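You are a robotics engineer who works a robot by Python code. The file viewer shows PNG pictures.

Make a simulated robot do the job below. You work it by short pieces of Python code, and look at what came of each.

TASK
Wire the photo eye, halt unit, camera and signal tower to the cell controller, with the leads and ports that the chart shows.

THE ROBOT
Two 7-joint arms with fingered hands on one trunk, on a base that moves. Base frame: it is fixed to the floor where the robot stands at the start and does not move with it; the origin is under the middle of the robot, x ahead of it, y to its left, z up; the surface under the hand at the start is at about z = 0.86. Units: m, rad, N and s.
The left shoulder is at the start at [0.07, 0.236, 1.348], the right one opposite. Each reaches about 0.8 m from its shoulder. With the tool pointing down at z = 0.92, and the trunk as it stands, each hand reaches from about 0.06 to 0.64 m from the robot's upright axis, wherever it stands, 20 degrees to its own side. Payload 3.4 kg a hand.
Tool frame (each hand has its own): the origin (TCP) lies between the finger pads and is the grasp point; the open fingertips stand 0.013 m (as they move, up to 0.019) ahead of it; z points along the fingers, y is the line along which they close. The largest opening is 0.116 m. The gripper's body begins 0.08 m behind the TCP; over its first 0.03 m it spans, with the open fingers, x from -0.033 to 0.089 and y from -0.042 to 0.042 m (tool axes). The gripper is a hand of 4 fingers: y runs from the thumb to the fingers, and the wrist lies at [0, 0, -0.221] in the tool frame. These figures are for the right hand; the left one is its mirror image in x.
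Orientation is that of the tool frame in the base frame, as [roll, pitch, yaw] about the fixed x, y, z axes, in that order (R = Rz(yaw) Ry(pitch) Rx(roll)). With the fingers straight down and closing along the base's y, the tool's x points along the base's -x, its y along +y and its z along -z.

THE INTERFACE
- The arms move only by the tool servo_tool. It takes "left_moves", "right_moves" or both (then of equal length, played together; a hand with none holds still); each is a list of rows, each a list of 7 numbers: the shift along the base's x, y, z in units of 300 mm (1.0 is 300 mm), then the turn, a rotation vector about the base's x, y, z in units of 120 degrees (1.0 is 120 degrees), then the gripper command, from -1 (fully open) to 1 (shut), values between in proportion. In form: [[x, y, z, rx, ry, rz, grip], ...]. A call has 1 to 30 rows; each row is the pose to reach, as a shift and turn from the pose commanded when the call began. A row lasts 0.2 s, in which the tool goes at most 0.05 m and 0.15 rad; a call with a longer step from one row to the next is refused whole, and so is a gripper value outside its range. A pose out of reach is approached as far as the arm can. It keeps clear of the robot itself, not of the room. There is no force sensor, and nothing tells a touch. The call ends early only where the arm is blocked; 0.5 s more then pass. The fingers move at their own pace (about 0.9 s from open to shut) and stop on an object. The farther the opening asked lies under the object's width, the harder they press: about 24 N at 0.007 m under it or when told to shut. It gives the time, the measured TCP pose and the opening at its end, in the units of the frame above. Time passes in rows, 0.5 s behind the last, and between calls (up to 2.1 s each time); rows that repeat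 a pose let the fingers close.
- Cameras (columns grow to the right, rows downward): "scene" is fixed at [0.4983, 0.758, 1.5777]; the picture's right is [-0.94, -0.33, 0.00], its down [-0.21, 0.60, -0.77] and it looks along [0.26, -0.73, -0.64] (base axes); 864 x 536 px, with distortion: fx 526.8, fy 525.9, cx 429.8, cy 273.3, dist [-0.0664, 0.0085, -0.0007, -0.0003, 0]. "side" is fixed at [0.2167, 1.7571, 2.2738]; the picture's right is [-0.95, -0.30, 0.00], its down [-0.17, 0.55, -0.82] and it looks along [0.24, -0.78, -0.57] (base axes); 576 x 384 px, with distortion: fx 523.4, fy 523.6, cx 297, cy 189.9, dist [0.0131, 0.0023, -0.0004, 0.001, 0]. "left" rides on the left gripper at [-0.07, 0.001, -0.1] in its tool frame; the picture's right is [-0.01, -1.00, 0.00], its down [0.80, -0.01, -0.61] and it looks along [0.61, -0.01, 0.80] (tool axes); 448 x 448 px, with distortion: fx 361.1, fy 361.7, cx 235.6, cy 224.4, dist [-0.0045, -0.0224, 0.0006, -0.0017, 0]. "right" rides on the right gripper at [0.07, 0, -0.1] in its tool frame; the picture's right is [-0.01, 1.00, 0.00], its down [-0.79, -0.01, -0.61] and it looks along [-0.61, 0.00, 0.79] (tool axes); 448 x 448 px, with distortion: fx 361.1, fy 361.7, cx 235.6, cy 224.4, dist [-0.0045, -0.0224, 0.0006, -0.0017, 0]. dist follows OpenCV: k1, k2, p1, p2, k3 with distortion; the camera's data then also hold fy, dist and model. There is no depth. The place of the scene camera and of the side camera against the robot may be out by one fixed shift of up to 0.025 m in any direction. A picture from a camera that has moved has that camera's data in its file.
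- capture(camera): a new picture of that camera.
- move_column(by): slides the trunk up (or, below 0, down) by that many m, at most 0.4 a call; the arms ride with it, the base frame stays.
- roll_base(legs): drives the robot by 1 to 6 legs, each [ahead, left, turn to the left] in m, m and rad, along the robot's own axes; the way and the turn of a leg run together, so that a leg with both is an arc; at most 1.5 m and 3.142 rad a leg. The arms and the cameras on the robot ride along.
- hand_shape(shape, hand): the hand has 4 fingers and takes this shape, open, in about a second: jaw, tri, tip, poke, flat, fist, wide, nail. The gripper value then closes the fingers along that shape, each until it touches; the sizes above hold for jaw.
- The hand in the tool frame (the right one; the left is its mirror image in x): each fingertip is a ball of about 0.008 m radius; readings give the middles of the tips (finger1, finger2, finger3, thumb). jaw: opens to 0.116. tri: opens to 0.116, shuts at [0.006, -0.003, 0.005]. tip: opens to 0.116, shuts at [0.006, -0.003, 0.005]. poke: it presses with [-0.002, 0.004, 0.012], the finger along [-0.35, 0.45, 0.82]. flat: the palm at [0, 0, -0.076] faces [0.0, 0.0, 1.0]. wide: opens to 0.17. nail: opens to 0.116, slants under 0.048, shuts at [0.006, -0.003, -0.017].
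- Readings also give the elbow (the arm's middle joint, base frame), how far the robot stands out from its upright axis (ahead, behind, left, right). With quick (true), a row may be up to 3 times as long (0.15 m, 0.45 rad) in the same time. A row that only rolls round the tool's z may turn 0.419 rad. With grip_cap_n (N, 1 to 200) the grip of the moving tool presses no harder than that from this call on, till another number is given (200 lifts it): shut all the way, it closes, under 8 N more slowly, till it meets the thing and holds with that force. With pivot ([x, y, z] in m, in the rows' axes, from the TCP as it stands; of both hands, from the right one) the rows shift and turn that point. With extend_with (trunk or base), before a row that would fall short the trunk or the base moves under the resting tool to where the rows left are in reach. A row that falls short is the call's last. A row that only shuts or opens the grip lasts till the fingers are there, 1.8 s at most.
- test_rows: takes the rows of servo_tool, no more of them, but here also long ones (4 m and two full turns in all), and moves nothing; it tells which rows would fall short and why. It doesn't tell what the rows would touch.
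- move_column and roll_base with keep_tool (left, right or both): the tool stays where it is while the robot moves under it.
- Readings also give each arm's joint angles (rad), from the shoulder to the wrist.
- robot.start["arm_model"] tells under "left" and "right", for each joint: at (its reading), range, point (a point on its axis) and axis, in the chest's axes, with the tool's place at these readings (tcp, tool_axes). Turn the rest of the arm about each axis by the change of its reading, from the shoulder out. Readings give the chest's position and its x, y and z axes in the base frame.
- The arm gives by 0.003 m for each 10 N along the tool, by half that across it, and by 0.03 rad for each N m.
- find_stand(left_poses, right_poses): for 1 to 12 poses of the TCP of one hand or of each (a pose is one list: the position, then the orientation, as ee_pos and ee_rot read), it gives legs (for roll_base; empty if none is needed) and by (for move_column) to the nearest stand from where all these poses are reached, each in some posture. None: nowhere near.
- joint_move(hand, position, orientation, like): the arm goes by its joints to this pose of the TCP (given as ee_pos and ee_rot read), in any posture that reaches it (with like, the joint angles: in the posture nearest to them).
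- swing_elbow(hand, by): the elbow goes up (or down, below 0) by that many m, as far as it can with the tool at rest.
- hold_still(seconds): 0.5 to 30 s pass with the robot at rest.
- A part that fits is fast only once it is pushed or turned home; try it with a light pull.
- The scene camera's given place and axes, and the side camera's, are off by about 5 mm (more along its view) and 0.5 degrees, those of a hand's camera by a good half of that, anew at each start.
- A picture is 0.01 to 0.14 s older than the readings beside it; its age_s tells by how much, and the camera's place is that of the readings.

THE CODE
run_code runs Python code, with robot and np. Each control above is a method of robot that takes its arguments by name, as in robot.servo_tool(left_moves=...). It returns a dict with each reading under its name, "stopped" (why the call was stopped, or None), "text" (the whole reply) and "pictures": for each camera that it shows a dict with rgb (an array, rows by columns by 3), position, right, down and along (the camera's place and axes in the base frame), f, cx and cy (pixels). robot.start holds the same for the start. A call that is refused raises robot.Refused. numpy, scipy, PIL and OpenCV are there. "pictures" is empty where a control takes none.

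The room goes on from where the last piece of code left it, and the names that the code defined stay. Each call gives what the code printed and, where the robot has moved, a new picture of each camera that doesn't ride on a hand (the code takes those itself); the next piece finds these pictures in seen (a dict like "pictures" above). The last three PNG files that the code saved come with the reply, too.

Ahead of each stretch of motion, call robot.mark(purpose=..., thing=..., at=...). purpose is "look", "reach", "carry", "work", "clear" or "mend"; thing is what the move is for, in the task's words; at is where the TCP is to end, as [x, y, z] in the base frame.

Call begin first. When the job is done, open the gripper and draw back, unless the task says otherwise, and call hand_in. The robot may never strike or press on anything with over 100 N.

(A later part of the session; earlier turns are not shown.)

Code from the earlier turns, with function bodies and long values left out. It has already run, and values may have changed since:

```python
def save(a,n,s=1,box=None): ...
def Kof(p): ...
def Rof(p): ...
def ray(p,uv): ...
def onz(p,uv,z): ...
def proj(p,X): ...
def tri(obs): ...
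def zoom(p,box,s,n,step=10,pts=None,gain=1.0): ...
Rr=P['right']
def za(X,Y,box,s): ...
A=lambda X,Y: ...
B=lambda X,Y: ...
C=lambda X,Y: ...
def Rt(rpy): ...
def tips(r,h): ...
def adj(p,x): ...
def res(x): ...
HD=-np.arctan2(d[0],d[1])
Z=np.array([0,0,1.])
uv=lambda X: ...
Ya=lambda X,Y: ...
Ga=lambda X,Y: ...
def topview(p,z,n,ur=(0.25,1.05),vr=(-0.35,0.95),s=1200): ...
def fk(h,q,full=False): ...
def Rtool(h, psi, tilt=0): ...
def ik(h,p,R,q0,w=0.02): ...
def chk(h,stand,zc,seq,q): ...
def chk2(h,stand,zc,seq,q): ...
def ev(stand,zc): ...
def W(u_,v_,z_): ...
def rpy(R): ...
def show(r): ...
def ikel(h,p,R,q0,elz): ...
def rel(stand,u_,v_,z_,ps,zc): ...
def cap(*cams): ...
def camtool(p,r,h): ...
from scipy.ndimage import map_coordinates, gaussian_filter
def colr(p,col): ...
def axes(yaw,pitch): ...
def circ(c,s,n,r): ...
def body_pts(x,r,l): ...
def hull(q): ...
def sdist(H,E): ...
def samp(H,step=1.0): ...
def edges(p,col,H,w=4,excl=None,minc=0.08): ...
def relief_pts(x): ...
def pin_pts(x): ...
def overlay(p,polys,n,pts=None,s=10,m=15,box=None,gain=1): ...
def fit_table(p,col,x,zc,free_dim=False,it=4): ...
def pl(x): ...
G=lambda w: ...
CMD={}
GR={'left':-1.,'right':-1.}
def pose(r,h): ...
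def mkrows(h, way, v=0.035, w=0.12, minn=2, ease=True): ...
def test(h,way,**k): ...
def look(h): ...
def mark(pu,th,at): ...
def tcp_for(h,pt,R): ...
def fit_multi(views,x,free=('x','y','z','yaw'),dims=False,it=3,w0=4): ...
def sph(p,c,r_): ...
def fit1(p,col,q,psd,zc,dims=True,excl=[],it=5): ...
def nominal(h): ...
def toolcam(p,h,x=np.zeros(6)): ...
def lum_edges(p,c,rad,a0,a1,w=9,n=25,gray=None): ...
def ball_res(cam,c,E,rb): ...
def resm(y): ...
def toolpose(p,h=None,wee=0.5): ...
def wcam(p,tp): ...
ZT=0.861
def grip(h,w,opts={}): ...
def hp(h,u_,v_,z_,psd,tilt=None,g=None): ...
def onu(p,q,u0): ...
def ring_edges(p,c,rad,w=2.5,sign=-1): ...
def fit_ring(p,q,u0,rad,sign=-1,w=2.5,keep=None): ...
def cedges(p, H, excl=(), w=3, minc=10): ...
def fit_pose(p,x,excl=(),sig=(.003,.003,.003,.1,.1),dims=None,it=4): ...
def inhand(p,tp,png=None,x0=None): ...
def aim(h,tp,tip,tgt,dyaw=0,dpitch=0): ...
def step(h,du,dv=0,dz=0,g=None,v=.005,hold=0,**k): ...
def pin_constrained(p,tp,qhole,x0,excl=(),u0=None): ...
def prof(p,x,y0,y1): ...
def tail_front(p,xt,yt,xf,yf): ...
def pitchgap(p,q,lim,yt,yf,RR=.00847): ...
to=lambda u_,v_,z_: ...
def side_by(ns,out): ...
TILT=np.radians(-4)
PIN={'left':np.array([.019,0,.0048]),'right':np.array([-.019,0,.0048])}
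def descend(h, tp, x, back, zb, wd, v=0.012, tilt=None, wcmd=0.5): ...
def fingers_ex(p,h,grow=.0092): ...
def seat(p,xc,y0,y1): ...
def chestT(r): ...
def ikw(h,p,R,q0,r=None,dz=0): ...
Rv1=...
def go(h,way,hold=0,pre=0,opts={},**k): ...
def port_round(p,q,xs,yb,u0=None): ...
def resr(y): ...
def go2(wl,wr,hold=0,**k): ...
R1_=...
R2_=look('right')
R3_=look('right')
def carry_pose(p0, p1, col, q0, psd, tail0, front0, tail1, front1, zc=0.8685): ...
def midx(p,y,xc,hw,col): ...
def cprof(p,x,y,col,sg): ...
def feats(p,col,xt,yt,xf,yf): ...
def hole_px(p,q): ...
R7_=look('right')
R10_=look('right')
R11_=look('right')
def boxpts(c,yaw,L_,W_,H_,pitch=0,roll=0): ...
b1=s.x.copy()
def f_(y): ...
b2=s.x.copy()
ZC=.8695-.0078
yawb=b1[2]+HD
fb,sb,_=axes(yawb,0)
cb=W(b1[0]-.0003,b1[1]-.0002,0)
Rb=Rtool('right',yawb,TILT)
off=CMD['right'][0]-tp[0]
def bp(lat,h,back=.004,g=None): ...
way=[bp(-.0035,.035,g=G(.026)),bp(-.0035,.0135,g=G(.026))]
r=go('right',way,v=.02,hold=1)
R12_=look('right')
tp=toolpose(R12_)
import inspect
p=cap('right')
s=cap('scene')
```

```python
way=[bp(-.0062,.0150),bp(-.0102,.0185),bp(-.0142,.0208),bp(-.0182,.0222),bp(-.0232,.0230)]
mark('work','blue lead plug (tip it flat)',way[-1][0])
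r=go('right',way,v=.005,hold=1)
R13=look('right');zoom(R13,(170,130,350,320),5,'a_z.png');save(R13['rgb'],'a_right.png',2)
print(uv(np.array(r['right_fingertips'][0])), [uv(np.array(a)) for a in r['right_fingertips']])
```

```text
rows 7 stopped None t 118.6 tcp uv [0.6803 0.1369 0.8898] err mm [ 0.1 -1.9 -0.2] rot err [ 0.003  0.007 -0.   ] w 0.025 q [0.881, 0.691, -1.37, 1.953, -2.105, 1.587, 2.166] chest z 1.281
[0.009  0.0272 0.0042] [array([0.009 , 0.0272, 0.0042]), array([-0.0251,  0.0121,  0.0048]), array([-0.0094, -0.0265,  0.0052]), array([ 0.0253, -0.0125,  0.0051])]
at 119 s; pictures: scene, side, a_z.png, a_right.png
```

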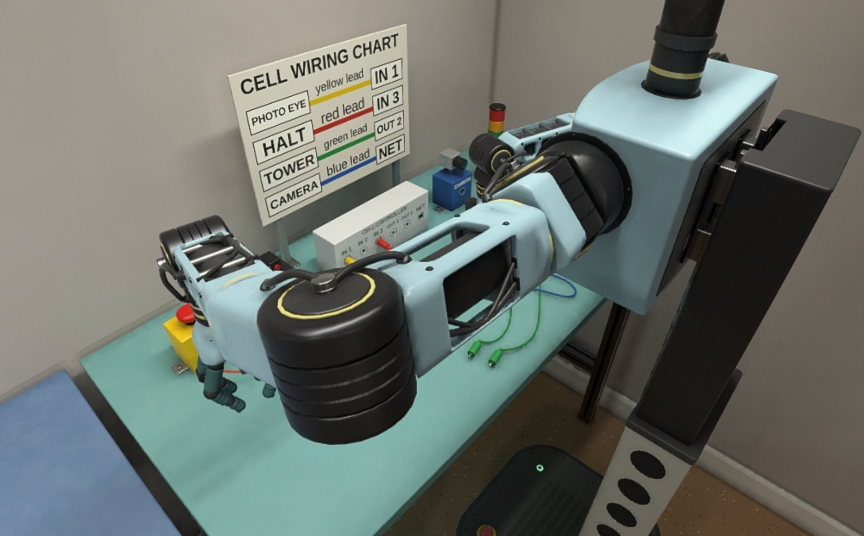

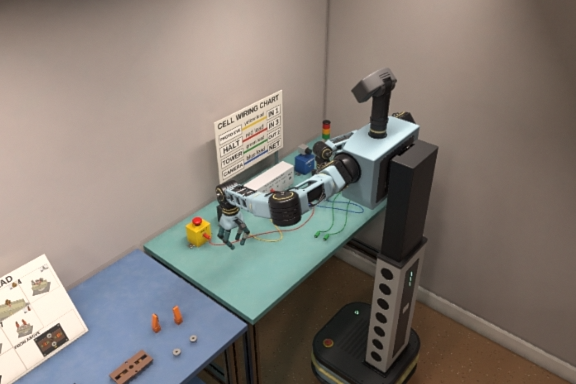

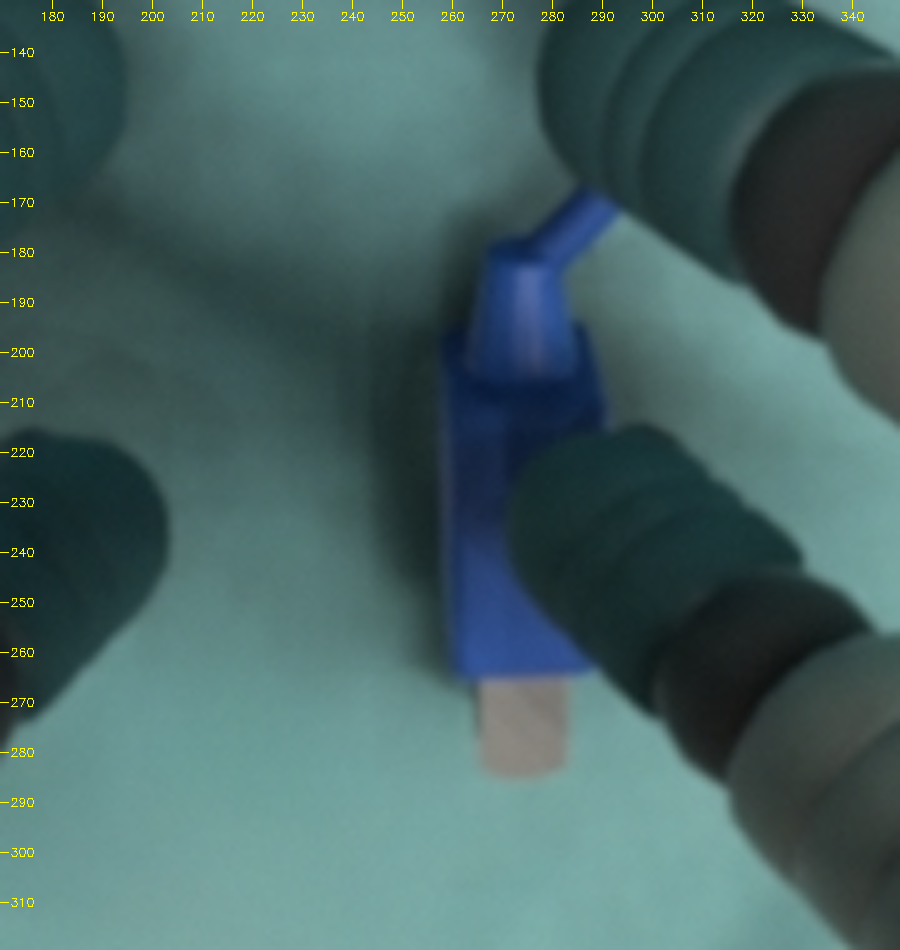

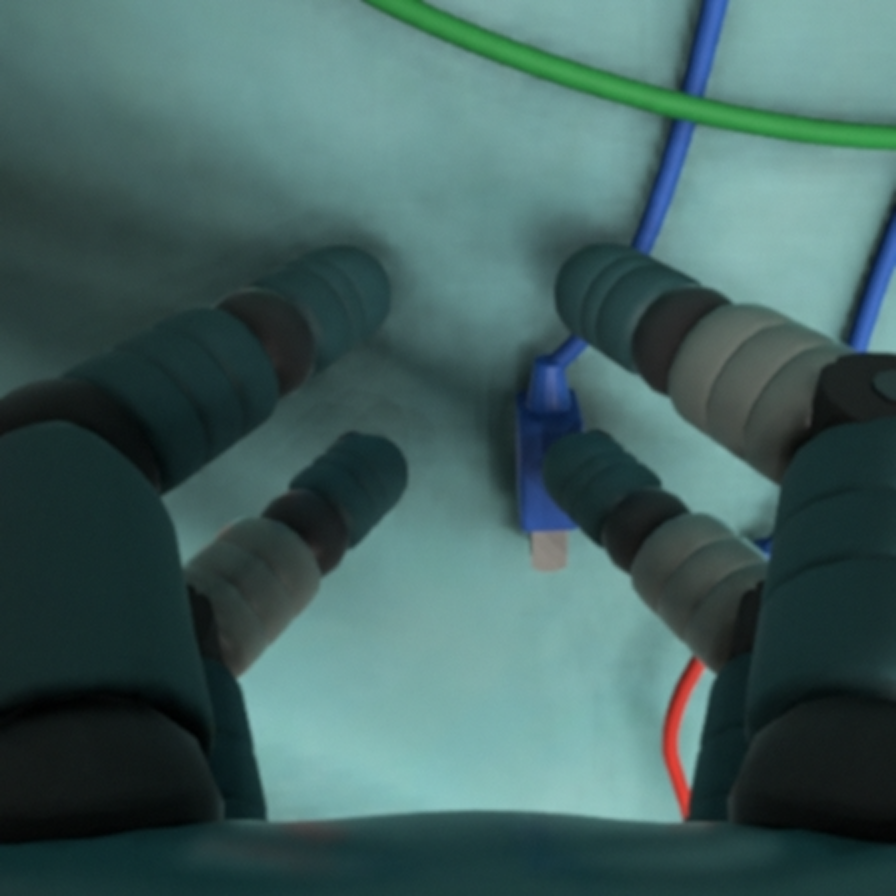

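```python
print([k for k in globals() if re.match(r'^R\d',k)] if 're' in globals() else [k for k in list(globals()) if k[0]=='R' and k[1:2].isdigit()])
for P,xs in((R12_,(233,260)),(R13,(261,286))):
    for x in xs:
        g=P['rgb'][190:226,x-1:x+2].mean(1)
        print(x,' '.join('%d:%d/%d/%d'%(190+i,*c) for i,c in enumerate(g)))
tp=toolpose(R13);w=wcam(R13,tp)
print('pinch',uv(tp[0]+tp[1]@PIN['right']),'cam',uv(w['position']))
zoom(R13,(240,165,310,295),8,'a_z.png',gain=1.8)
zoom(R12_,(212,175,282,305),8,'a_z2.png',gain=1.8)
side_by(['a_z2.png','a_z.png'],'a_zz.png')
```

```text
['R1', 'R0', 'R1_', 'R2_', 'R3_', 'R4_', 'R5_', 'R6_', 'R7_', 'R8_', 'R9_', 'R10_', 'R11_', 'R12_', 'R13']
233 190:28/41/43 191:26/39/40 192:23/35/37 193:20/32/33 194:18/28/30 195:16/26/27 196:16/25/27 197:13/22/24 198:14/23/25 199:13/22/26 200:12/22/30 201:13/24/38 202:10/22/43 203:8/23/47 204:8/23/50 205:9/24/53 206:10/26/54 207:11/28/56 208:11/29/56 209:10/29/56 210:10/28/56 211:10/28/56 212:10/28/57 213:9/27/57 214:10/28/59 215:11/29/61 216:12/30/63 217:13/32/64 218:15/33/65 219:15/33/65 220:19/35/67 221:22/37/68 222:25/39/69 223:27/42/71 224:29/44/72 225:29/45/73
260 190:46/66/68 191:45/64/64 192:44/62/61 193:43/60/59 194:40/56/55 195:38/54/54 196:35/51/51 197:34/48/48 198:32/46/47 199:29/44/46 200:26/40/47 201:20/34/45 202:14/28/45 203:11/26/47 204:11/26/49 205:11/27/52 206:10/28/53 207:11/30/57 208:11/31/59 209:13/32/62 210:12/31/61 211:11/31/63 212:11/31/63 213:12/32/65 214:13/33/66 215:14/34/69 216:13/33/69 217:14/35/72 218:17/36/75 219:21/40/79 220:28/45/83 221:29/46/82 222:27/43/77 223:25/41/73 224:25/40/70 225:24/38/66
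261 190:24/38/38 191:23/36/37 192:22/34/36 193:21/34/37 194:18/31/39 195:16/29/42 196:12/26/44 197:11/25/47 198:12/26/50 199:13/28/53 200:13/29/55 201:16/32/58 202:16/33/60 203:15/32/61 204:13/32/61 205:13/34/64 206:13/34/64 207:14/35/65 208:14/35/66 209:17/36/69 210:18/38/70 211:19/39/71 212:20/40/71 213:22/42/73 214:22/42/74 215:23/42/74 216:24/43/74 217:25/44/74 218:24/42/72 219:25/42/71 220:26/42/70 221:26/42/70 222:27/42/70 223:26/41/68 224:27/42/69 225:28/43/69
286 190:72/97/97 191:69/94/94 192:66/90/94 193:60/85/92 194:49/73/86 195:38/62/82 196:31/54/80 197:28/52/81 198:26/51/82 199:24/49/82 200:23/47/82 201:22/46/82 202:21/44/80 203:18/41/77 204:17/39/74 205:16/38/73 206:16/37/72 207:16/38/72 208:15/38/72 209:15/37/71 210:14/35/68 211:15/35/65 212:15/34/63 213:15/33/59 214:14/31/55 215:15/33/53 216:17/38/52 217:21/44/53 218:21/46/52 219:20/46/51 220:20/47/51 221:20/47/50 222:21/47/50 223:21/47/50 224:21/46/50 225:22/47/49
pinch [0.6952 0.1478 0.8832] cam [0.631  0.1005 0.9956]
at 119 s; pictures: a_zz.png
```

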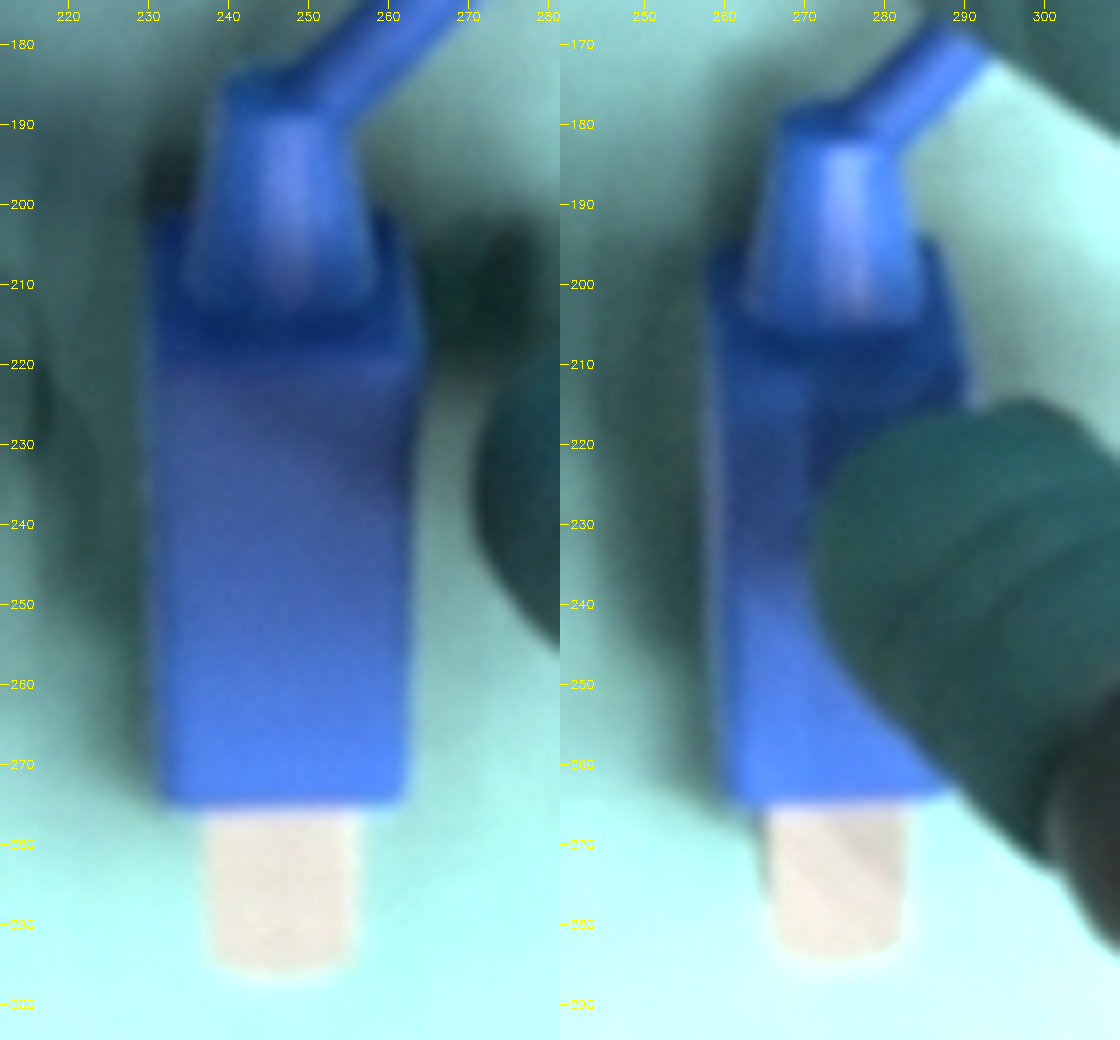

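```python
for P,b,t,fr,xl,xr in((R12_,(246,201.2),(247,219.5),(247,275.3),(229.8,222),(264.3,222)),(R13,(273,194.8),(275,211.5),(275,264.6),(258.5,214),(291,213))):
    tp=toolpose(P);w=wcam(P,tp)
    B=onz(w,b,ZT)
    Hs=np.arange(.010,.02,.0001);H_=Hs[np.argmin([abs((onz(w,t,ZT+h)-B)@fb) for h in Hs])]
    T=onz(w,t,ZT+H_);F=onz(w,fr,ZT+H_);A,Bb=onz(w,xl,ZT+H_),onz(w,xr,ZT+H_)
    pin=tp[0]+tp[1]@PIN['right']
    print('H',H_,'L',np.linalg.norm(F-T),'W',(Bb-A)@sb,'right edge lat',(A-cb)@sb,'left',(Bb-cb)@sb,'rear',(T-cb)@fb,'pinch lat',(pin-cb)@sb,'fwd',(pin-cb)@fb,'h',pin[2]-ZC)
    print(np.array(P['r']['right_fingertips']).round(4), P['r']['right_gripper_width'])
print(R13['r']['text'])
```

```text
H 0.013599999999999978 L 0.026772088896772062 W 0.012681267728535745 right edge lat -0.006005414469039364 left 0.006675853259496381 rear -0.013741428526032776 pinch lat -0.0034448476585482116 fwd -0.004666037419090241 h 0.012055470268391377
[[ 0.0186  0.0218  0.0042]
 [-0.0192  0.0196  0.005 ]
 [-0.0187 -0.021   0.0052]
 [ 0.0187 -0.0211  0.0051]] 0.025
H 0.013699999999999978 L 0.026734022573181745 W 0.012751000108637549 right edge lat -0.015330227455130985 left -0.002579227346493435 rear -0.011632695436671328 pinch lat -0.02392402891697571 fwd -0.004895756475095083 h 0.021459145050595207
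[[ 0.0186  0.0218  0.0042]
 [-0.0187  0.0207  0.0048]
 [-0.0187 -0.021   0.0052]
 [ 0.0187 -0.0211  0.0051]] 0.025
clock: 118.6
left_ee_pos: [0.8795, 0.4362, 1.0072]
left_ee_rot: [-3.141, 0.069, -0.643]
left_gripper_width: 0.0246
left_shape: jaw
left_fingertips: [[-0.0188, 0.0202, 0.0035], [0.0181, 0.0206, 0.0046], [0.0192, -0.0197, 0.005], [-0.0185, -0.02, 0.0051]]
left_joint angles: [0.791, 1.775, -1.052, 1.962, 1.606, -1.354, -1.609]
left_elbow: [0.6329, 0.5691, 1.3127]
right_ee_pos: [0.6815, -0.1305, 0.8898]
right_ee_rot: [3.137, -0.076, -2.899]
right_gripper_width: 0.025
right_shape: jaw
right_fingertips: [[0.0186, 0.0218, 0.0042], [-0.0187, 0.0207, 0.0048], [-0.0187, -0.021, 0.0052], [0.0187, -0.0211, 0.0051]]
right_joint angles: [0.881, 0.691, -1.37, 1.953, -2.105, 1.587, 2.166]
right_elbow: [0.477, -0.3345, 1.1378]
right joints allow a turn about the tool's z of: [1.222, -5.236]
trunk travel left (down, up): [-0.786, 0.154]
robot x, y, heading: [0.3879, 0.1156, -0.379]
stands out: [0.426, 0.263, 0.569, 0.453]
chest position: [0.3911, 0.1186, 1.281]
chest axes: [[0.9277, -0.3732, -0.0019], [0.3732, 0.9278, -0.001], [0.0021, 0.0003, 1.0]]
at 119 s; pictures: none, as the robot has not moved
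```

```python
way=[bp(-.0240,.0256,.0035),bp(-.0322,.0254,.002),bp(-.0325,.0217,.002)]
mark('mend','blue lead plug (tip it flat)',way[-1][0])
r=go('right',way,v=.003)
P=look('right');tp=toolpose(P);pin=tp[0]+tp[1]@PIN['right'];print('pinch lat',(pin-cb)@sb,'h',pin[2]-ZC,np.array(r['right_fingertips']).round(4).tolist())
R14=P;zoom(P,(200,150,350,310),5,'a_z.png',gain=1.4)
```

```text
rows 6 stopped None t 120.2 tcp uv [0.6875 0.131  0.8899] err mm [ 0.3 -1.4  1.2] rot err [0.004 0.005 0.002] w 0.0253 q [0.887, 0.705, -1.361, 1.939, -2.094, 1.578, 2.136] chest z 1.28
pinch lat -0.032295711327018674 h 0.0220495751422376 [[0.0186, 0.0218, 0.0042], [-0.0188, 0.0202, 0.0057], [-0.0187, -0.021, 0.0052], [0.0187, -0.0211, 0.0051]]
at 120 s; pictures: scene, side, a_z.png
```

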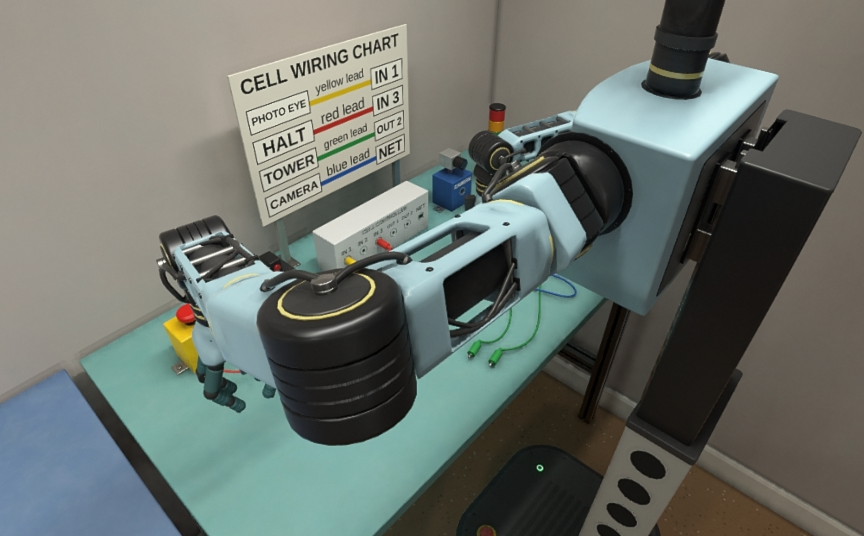

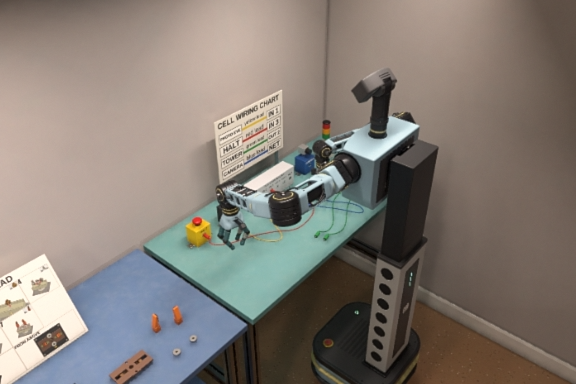

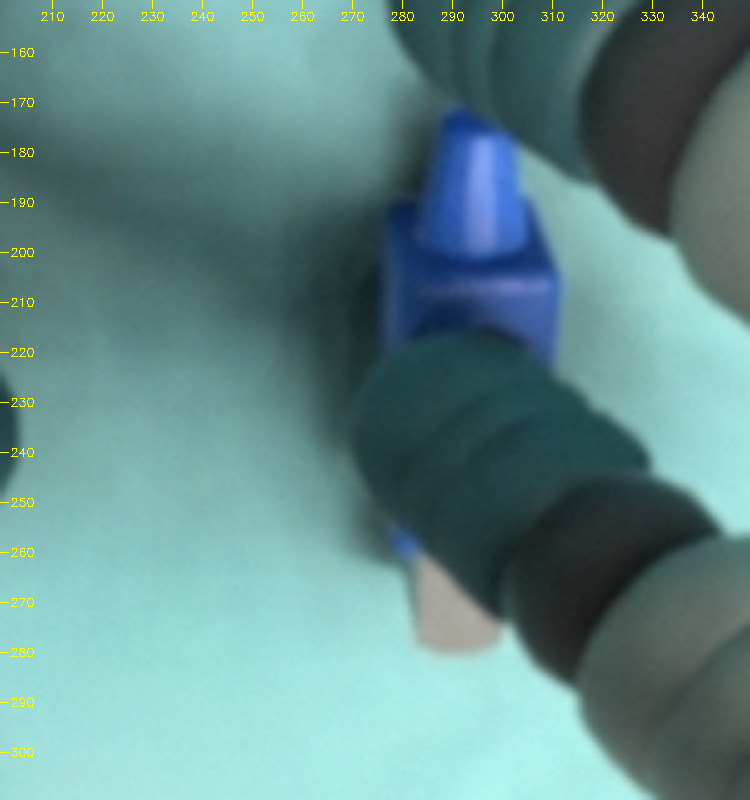

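```python
way=[bp(-.0375,.0228,.002),bp(-.0443,.0226,.002),bp(-.0475,.0228,.002),bp(-.0495,.0242,.002),bp(-.0497,.0285,.002)]
mark('work','blue lead plug (tip it flat)',way[-1][0])
r=go('right',way,v=.003)
P=look('right');tp=toolpose(P);pin=tp[0]+tp[1]@PIN['right'];print('pinch lat',(pin-cb)@sb,'h',pin[2]-ZC,np.array(r['right_fingertips']).round(4).tolist())
R15=P;zoom(P,(220,130,370,310),5,'a_z.png',gain=1.4);save(P['rgb'],'a_right.png',2)
```

```text
rows 9 stopped None t 122.5 tcp uv [0.6984 0.1171 0.8946] err mm [ 1.  -1.4 -0.9] rot err [0.001 0.007 0.002] w 0.0257 q [0.901, 0.735, -1.344, 1.927, -2.07, 1.58, 2.093] chest z 1.2799
pinch lat -0.05106616874744765 h 0.02603453249325438 [[0.0186, 0.0218, 0.0042], [-0.0191, 0.0212, 0.0047], [-0.0187, -0.021, 0.0052], [0.0187, -0.0211, 0.0051]]
at 123 s; pictures: scene, side, a_z.png, a_right.png
```

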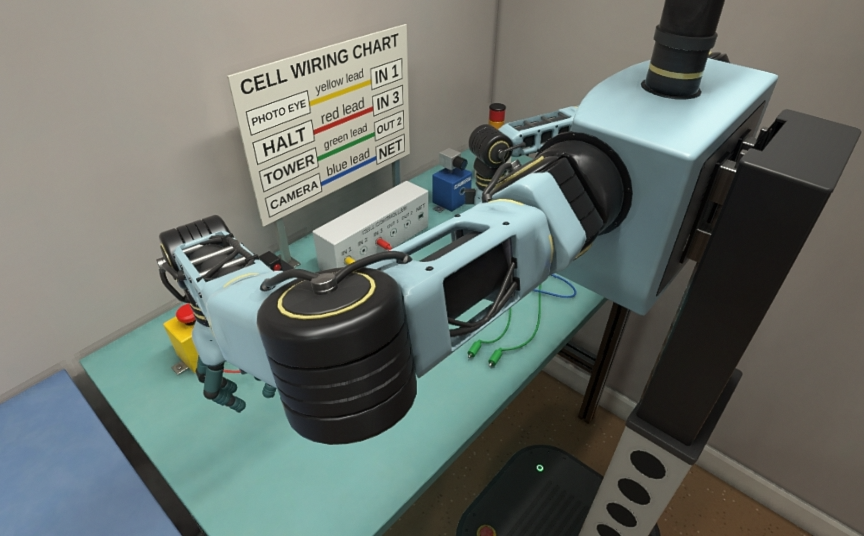

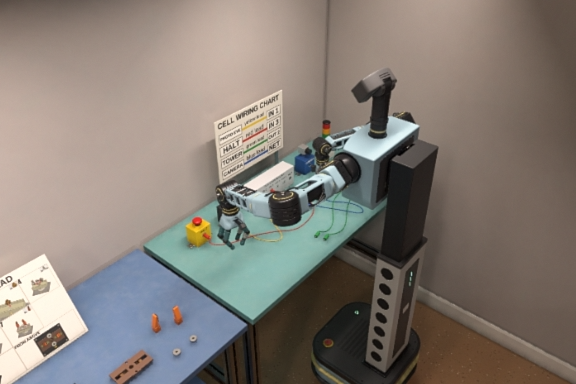

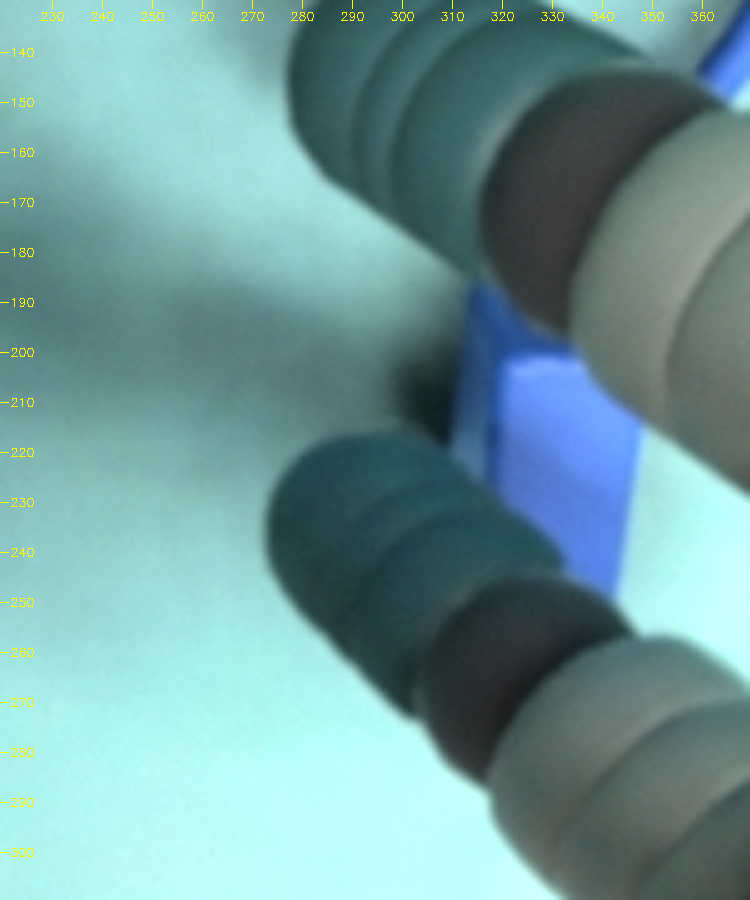

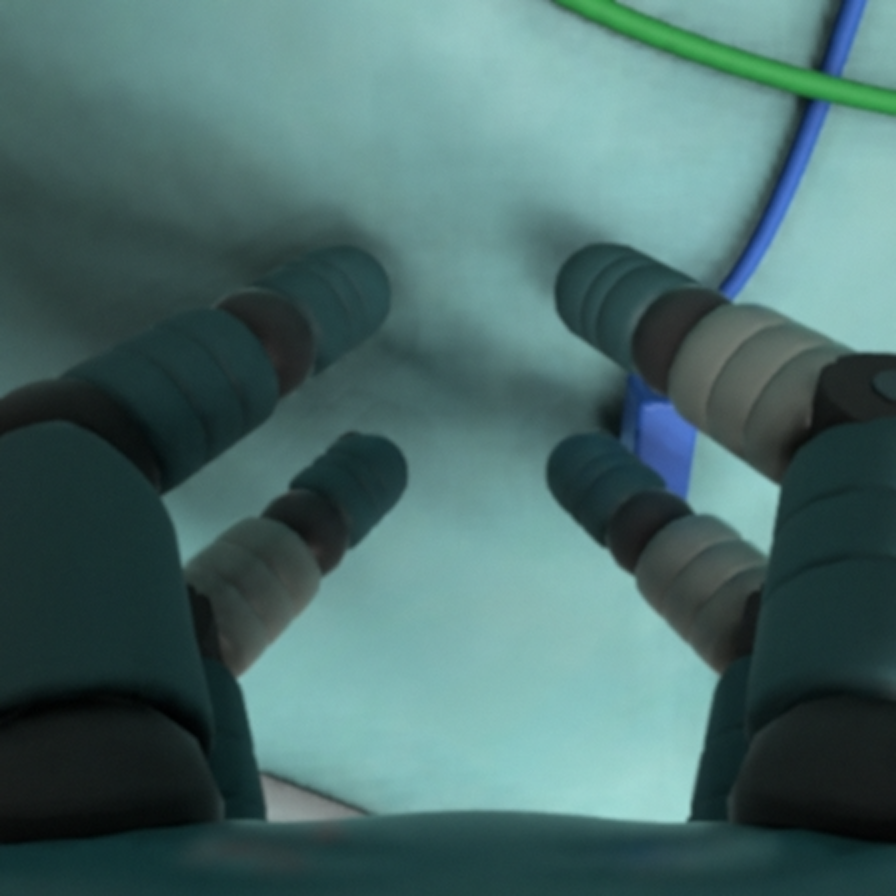

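```python
tp=toolpose(R15);w=wcam(R15,tp)
for q in((319.5,201.5),(347.5,215),(343,248),(320,225)):
    X=onz(w,q,ZT+.0137);print(q,(X-cb)@sb,(X-cb)@fb)
pics={k:v for k,v in globals().items() if isinstance(v,dict) and 'rgb' in v}
for k,v in pics.items():
    try:
        o=[]
        for nm,X in(('b1',W(.685,.170,.868)),('b2',W(.693,.2407,.868)),('NET',W(.865,.1646,.904)),('CAM',W(.865,.014,.904))):
            q=proj(v,X);d=(X-v['position'])@v['along']
            if d>0 and 0<q[0]<v['rgb'].shape[1] and 0<q[1]<v['rgb'].shape[0]:o.append('%s(%d,%d,%.2f)'%(nm,q[0],q[1],d))
        if o:print(k,v.get('cam'),v.get('id'),uv(v['position']),' '.join(o))
    except Exception as e:print(k,e)
```

```text
(319.5, 201.5) -0.017971435316958072 -0.010541842669823031
(347.5, 215) -0.005737974295099326 -0.004101219872242965
(343, 248) -0.00501174275263205 0.012699898434189578
(320, 225) -0.016449272600596147 0.0006624743015540043
P right 78 [0.6486 0.0793 0.9984] b1(357,220,0.15) b2(444,300,0.18)
S None None [0.1747 0.8901 1.5777] b1(475,266,1.13) b2(451,280,1.09) NET(415,219,1.20) CAM(456,194,1.29)
Rr None None [ 0.4027 -0.1024  1.339 ] b1(324,226,0.60) b2(358,242,0.62) NET(276,309,0.67) CAM(198,288,0.63)
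S1 None None [0.179  0.8991 1.5678] b1(478,262,1.13) b2(454,276,1.09) NET(418,215,1.20) CAM(460,190,1.28)
R1 None None [ 0.4021 -0.1031  1.341 ] b1(325,226,0.60) b2(359,241,0.62) NET(277,308,0.67) CAM(200,288,0.63)
p right 74 [0.6186 0.1161 0.9847] b1(247,244,0.14) b2(356,326,0.17)
S2 scene 0 [0.179  0.8991 1.5678] b1(478,262,1.13) b2(454,276,1.09) NET(418,215,1.20) CAM(460,190,1.28)
s scene 75 [0.1747 0.8901 1.5777] b1(475,266,1.13) b2(451,280,1.09) NET(415,219,1.20) CAM(456,194,1.29)
sc scene 19 [0.1747 0.8901 1.5777] b1(475,266,1.13) b2(451,280,1.09) NET(415,219,1.20) CAM(456,194,1.29)
w right 78 [0.6492 0.0805 1.0003] b1(355,214,0.16) b2(441,295,0.18)
L6 left 13 [0.7525 0.5337 1.0177] NET(2,246,0.16)
L7 left 14 [0.7613 0.5352 1.0181] NET(88,235,0.15)
L8 left 15 [0.7691 0.5339 1.019 ] NET(152,229,0.15)
L9 left 17 [0.7581 0.5342 1.0189] NET(23,241,0.15)
L10 left 18 [0.7574 0.5354 1.0174] NET(62,239,0.15)
S13 scene 23 [0.1747 0.8901 1.5777] b1(475,266,1.13) b2(451,280,1.09) NET(415,219,1.20) CAM(456,194,1.29)
Sx scene 23 [0.179  0.8991 1.5678] b1(478,262,1.13) b2(454,276,1.09) NET(418,215,1.20) CAM(460,190,1.28)
S10 scene 19 [0.1747 0.8901 1.5777] b1(475,266,1.13) b2(451,280,1.09) NET(415,219,1.20) CAM(456,194,1.29)
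L14 left 24 [0.7438 0.5348 1.0124] NET(16,251,0.16)
L16 left 26 [0.7596 0.5332 1.0128] NET(150,232,0.15)
L17 left 27 [0.7607 0.5339 1.0125] NET(157,231,0.15)
L18 left 28 [0.762  0.5336 1.0145] NET(130,233,0.15)
L19 left 29 [0.7641 0.5344 1.0143] NET(185,229,0.15)
L20 left 30 [0.7685 0.5343 1.0152] NET(193,228,0.15)
L21 left 31 [0.7688 0.5344 1.0153] NET(197,228,0.15)
L22 left 32 [0.7667 0.5346 1.0149] NET(183,229,0.15)
L23 left 33 [0.7665 0.5345 1.015 ] NET(190,228,0.15)
L25 left 35 [0.5325 0.646  0.9798] NET(403,294,0.23)
L26 left 36 [0.5337 0.6436 0.9786] NET(384,286,0.22)
L27 left 37 [0.731  0.3834 1.0143] b1(236,228,0.10)
L28 left 38 [0.7496 0.3864 1.0154] CAM(94,238,0.15)
L29 left 39 [0.7565 0.3844 1.0165] CAM(142,232,0.15)
L30 left 40 [0.7625 0.385  1.0175] b2(40,39,0.09) CAM(204,227,0.15)
L31 left 41 [0.7636 0.3855 1.0162] b2(68,68,0.08) CAM(259,224,0.14)
L32 left 42 [0.7619 0.3857 1.0157] b2(73,73,0.08) CAM(226,226,0.15)
L33 left 43 [0.7616 0.3858 1.0154] b2(70,71,0.08) CAM(234,225,0.15)
p_ right 68 [0.7591 0.2968 1.015 ] b1(90,65,0.08)
Rv1 right 44 [ 0.6525 -0.1166  1.2103] b1(435,196,0.39) NET(326,315,0.44) CAM(223,260,0.39)
Rv2 right 45 [ 0.6523 -0.1161  1.0813] NET(355,421,0.33) CAM(219,364,0.28)
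S34 scene 47 [0.1747 0.8901 1.5777] b1(475,266,1.13) b2(451,280,1.09) NET(415,219,1.20) CAM(456,194,1.29)
L35 left 48 [0.7359 0.0932 1.0055] b1(441,121,0.14) NET(45,338,0.15)
L36 left 49 [0.7357 0.0919 0.9792] NET(21,398,0.13) CAM(419,282,0.06)
L37 left 50 [0.7354 0.0924 0.9798] NET(22,396,0.13) CAM(378,270,0.06)
Rv3 right 59 [ 0.6518 -0.1156  1.0805] NET(354,422,0.33) CAM(217,365,0.28)
PR right 44 [ 0.6525 -0.1166  1.2103] b1(435,196,0.39) NET(326,315,0.44) CAM(223,260,0.39)
wl left 48 [0.7363 0.0936 1.0043] b1(444,120,0.14) NET(44,339,0.15)
R1_ right 60 [0.7355 0.1014 1.0075] NET(202,362,0.17)
R2_ right 61 [0.7369 0.0974 0.9805] NET(190,423,0.14)
R3_ right 62 [0.7369 0.0981 0.9795] NET(189,423,0.14)
R7_ right 66 [0.7594 0.296  1.0151] b1(74,46,0.08)
R8_ right 67 [0.7603 0.2956 1.0155] b1(83,54,0.08)
R9_ right 68 [0.7591 0.2968 1.015 ] b1(90,65,0.08)
R10_ right 69 [0.7593 0.2953 1.0153] b1(79,50,0.08)
sd side 70 [-0.4637  1.7086  2.2738] b1(317,200,2.38) b2(306,207,2.34) NET(287,179,2.45) CAM(307,166,2.55)
R11_ right 71 [0.6023 0.1392 1.0765] b1(225,158,0.22) b2(317,209,0.24) NET(126,372,0.28)
R12_ right 72 [0.6187 0.1162 0.9847] b1(247,244,0.14) b2(356,326,0.17)
R13 right 76 [0.6302 0.0997 0.9939] b1(293,231,0.15) b2(391,311,0.18)
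R14 right 77 [0.6358 0.0944 0.9947] b1(312,226,0.15) b2(406,306,0.18)
R15 right 78 [0.6486 0.0793 0.9984] b1(357,220,0.15) b2(444,300,0.18)
at 123 s; pictures: none, as the robot has not moved
```

```python
zoom(R11_,(190,110,370,260),6,'a1.png',gain=1.3)
zoom(R1_,(172,337,232,387),9,'t1.png');zoom(R2_,(160,398,220,448),9,'t2.png');side_by(['t1.png','t2.png'],'a2.png')
zoom(Rr,(280,190,400,290),5,'t1.png');zoom(Rv1,(348,130,448,230),5,'t2.png');side_by(['t1.png','t2.png'],'a3.png')
```

```text
at 123 s; pictures: a1.png, a2.png, a3.png
```

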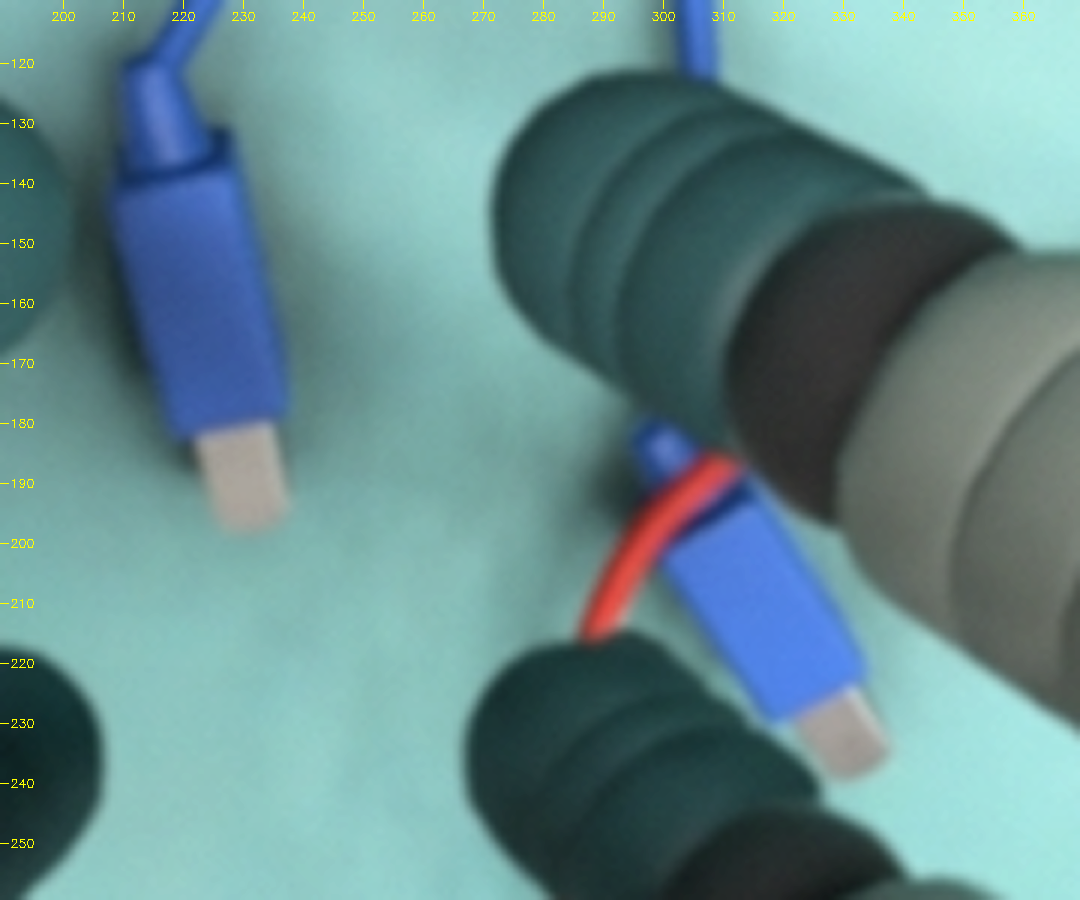

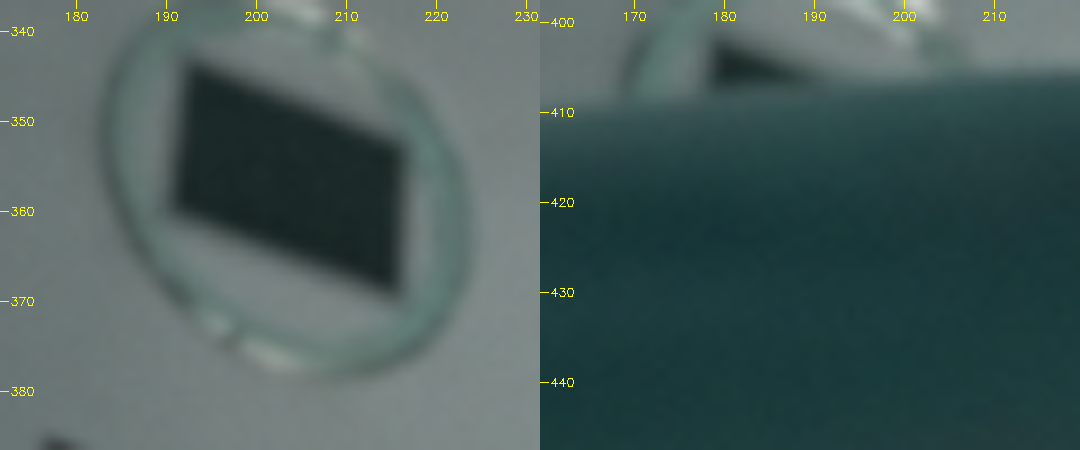

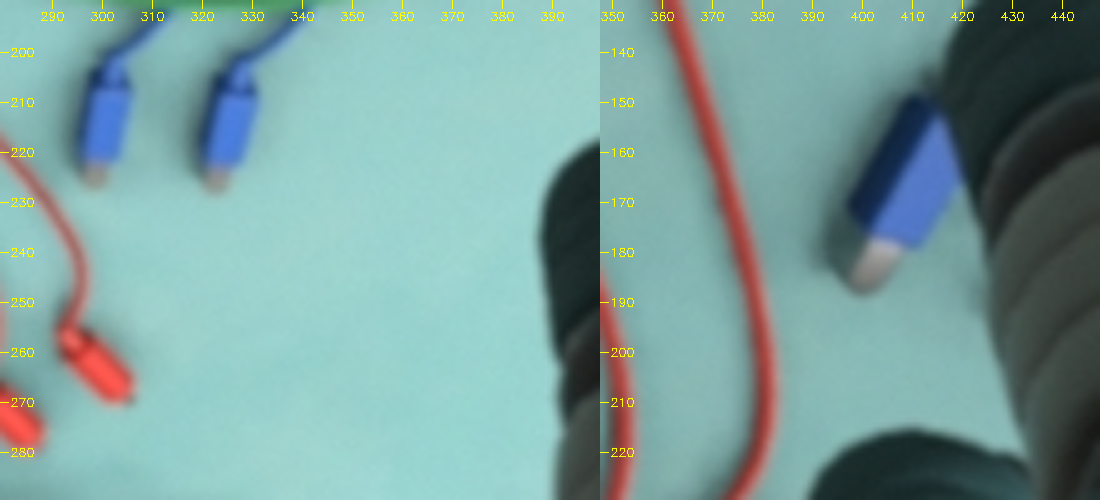

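```python
def ed(P,a,d,n=5):
    g=P['rgb'].astype(float);ts=np.arange(-n,n,.1);d=np.array(d)/np.linalg.norm(d);m=np.array([-d[1],d[0]])
    v=np.mean([[map_coordinates(g[...,i],[a[1]+ts*d[1]+k*m[1],a[0]+ts*d[0]+k*m[0]],order=3) for i in range(3)] for k in(-2,-1,0,1,2)],0)
    gr=np.linalg.norm(np.gradient(v,axis=1),axis=0);return np.array(a)+ts[np.argmax(gaussian_filter(gr,3))]*d
for P,a,b,d in((R11_,(228.5,181),(232.2,198),(.22,1)),(R12_,(247,275),(247,296),(0,1)),(R13,(274,265),(274,285),(0,1))):
    w=wcam(P,toolpose(P));A=ed(P,a,d,3);B=ed(P,b,d,3);XA=onz(w,A,ZT+.0138);XB=onz(w,B,ZT+.0138);dd=XB-w['position']
    print(A.round(1),B.round(1),'app len',((XB-XA)@fb*1e3).round(2),'tan',(dd@fb/-dd[2]).round(3))
for k,P in(('R7',R7_),('R10',R10_),('R3',R3_)):save(P['rgb'],k+'.png',1)
side_by(['R7.png','R10.png','R3.png'],'a1.png')
zoom(Rv1,(385,140,430,200),14,'t1.png',gain=1.5);zoom(R11_,(300,200,345,260),14,'t2.png');side_by(['t1.png','t2.png'],'a2.png')
zoom(R14,(265,245,310,290),14,'t1.png');zoom(R13,(250,250,295,295),14,'t2.png');side_by(['t1.png','t2.png'],'a3.png')
```

```text
[228.5 180.8] [232.2 198. ] app len 12.43 tan 0.543
[247.  275.4] [247.  296.6] app len 11.78 tan 0.978
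[274.  264.8] [274.  285.1] app len 11.72 tan 0.923
at 123 s; pictures: a1.png, a2.png, a3.png
```

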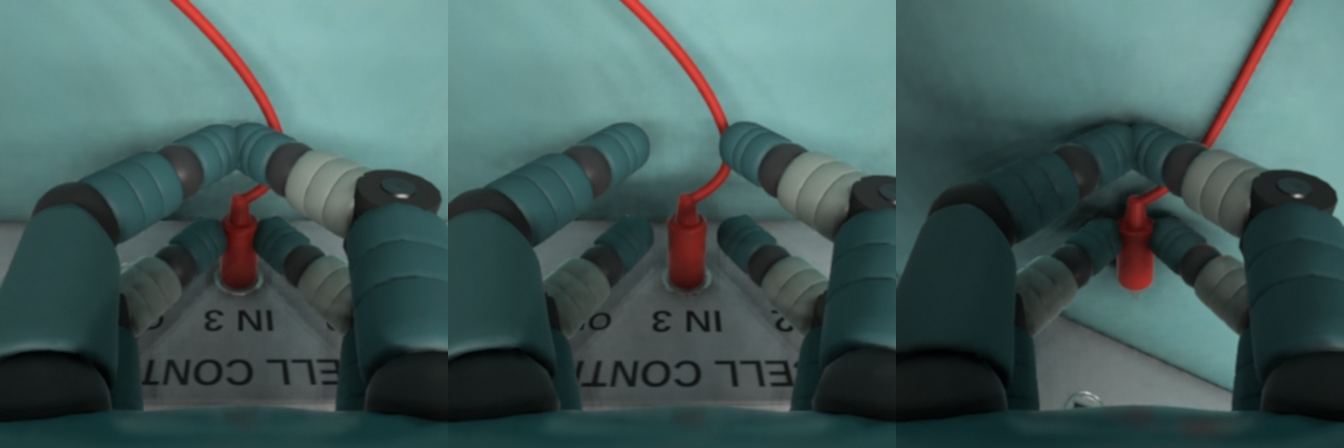

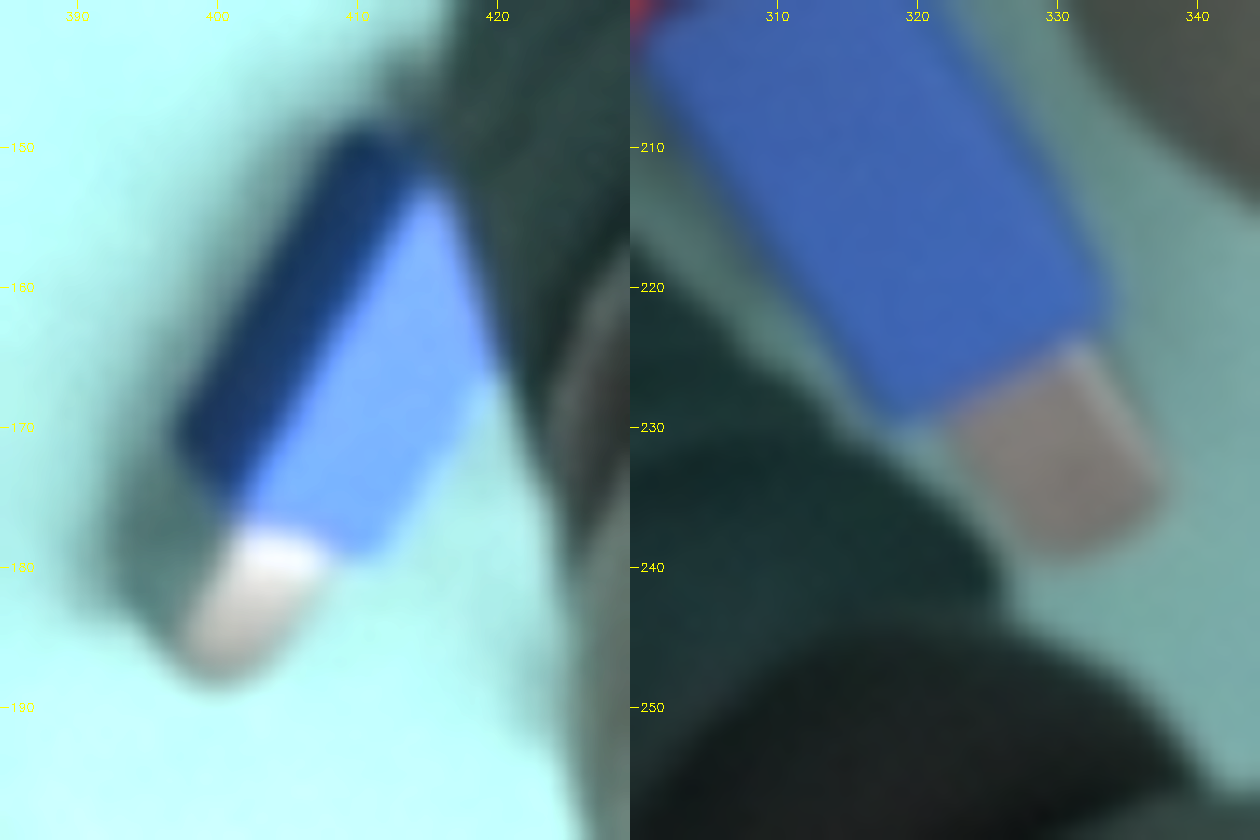

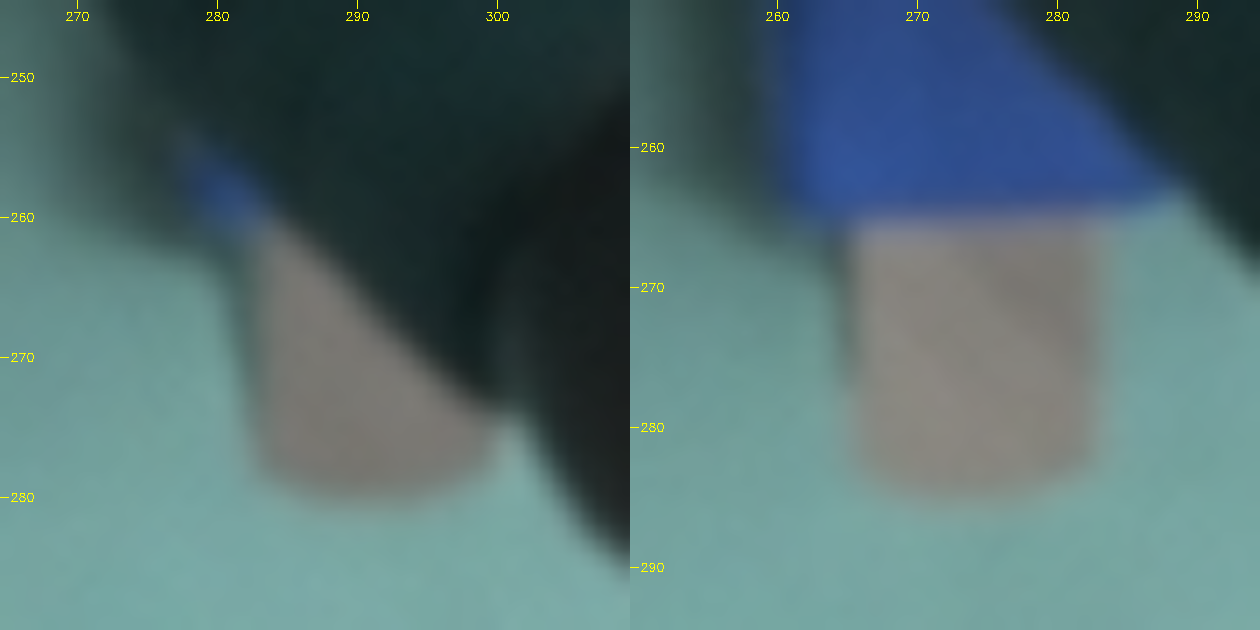

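```python
way=[bp(-.0400,.0275,.001),bp(-.0330,.0255,.000),bp(-.0326,.0219,.000)]
mark('mend','blue lead plug (tip it flat)',way[-1][0])
r=go('right',way,v=.004)
P=look('right');tp=toolpose(P);pin=tp[0]+tp[1]@PIN['right'];print('pinch lat',(pin-cb)@sb,'h',pin[2]-ZC,np.array(r['right_fingertips']).round(4).tolist())
R16=P;zoom(P,(200,150,350,310),5,'a_z.png',gain=1.4)
```

```text
rows 6 stopped None t 124.1 tcp uv [0.6897 0.1326 0.8895] err mm [ 0.7 -0.9  0.6] rot err [ 0.003  0.005 -0.   ] w 0.0257 q [0.887, 0.696, -1.36, 1.932, -2.096, 1.581, 2.136] chest z 1.28
pinch lat -0.03282550181273266 h 0.021623009082022637 [[0.0186, 0.0218, 0.0042], [-0.0186, 0.0199, 0.0036], [-0.0187, -0.021, 0.0052], [0.0187, -0.0211, 0.0051]]
at 124 s; pictures: scene, side, a_z.png
```

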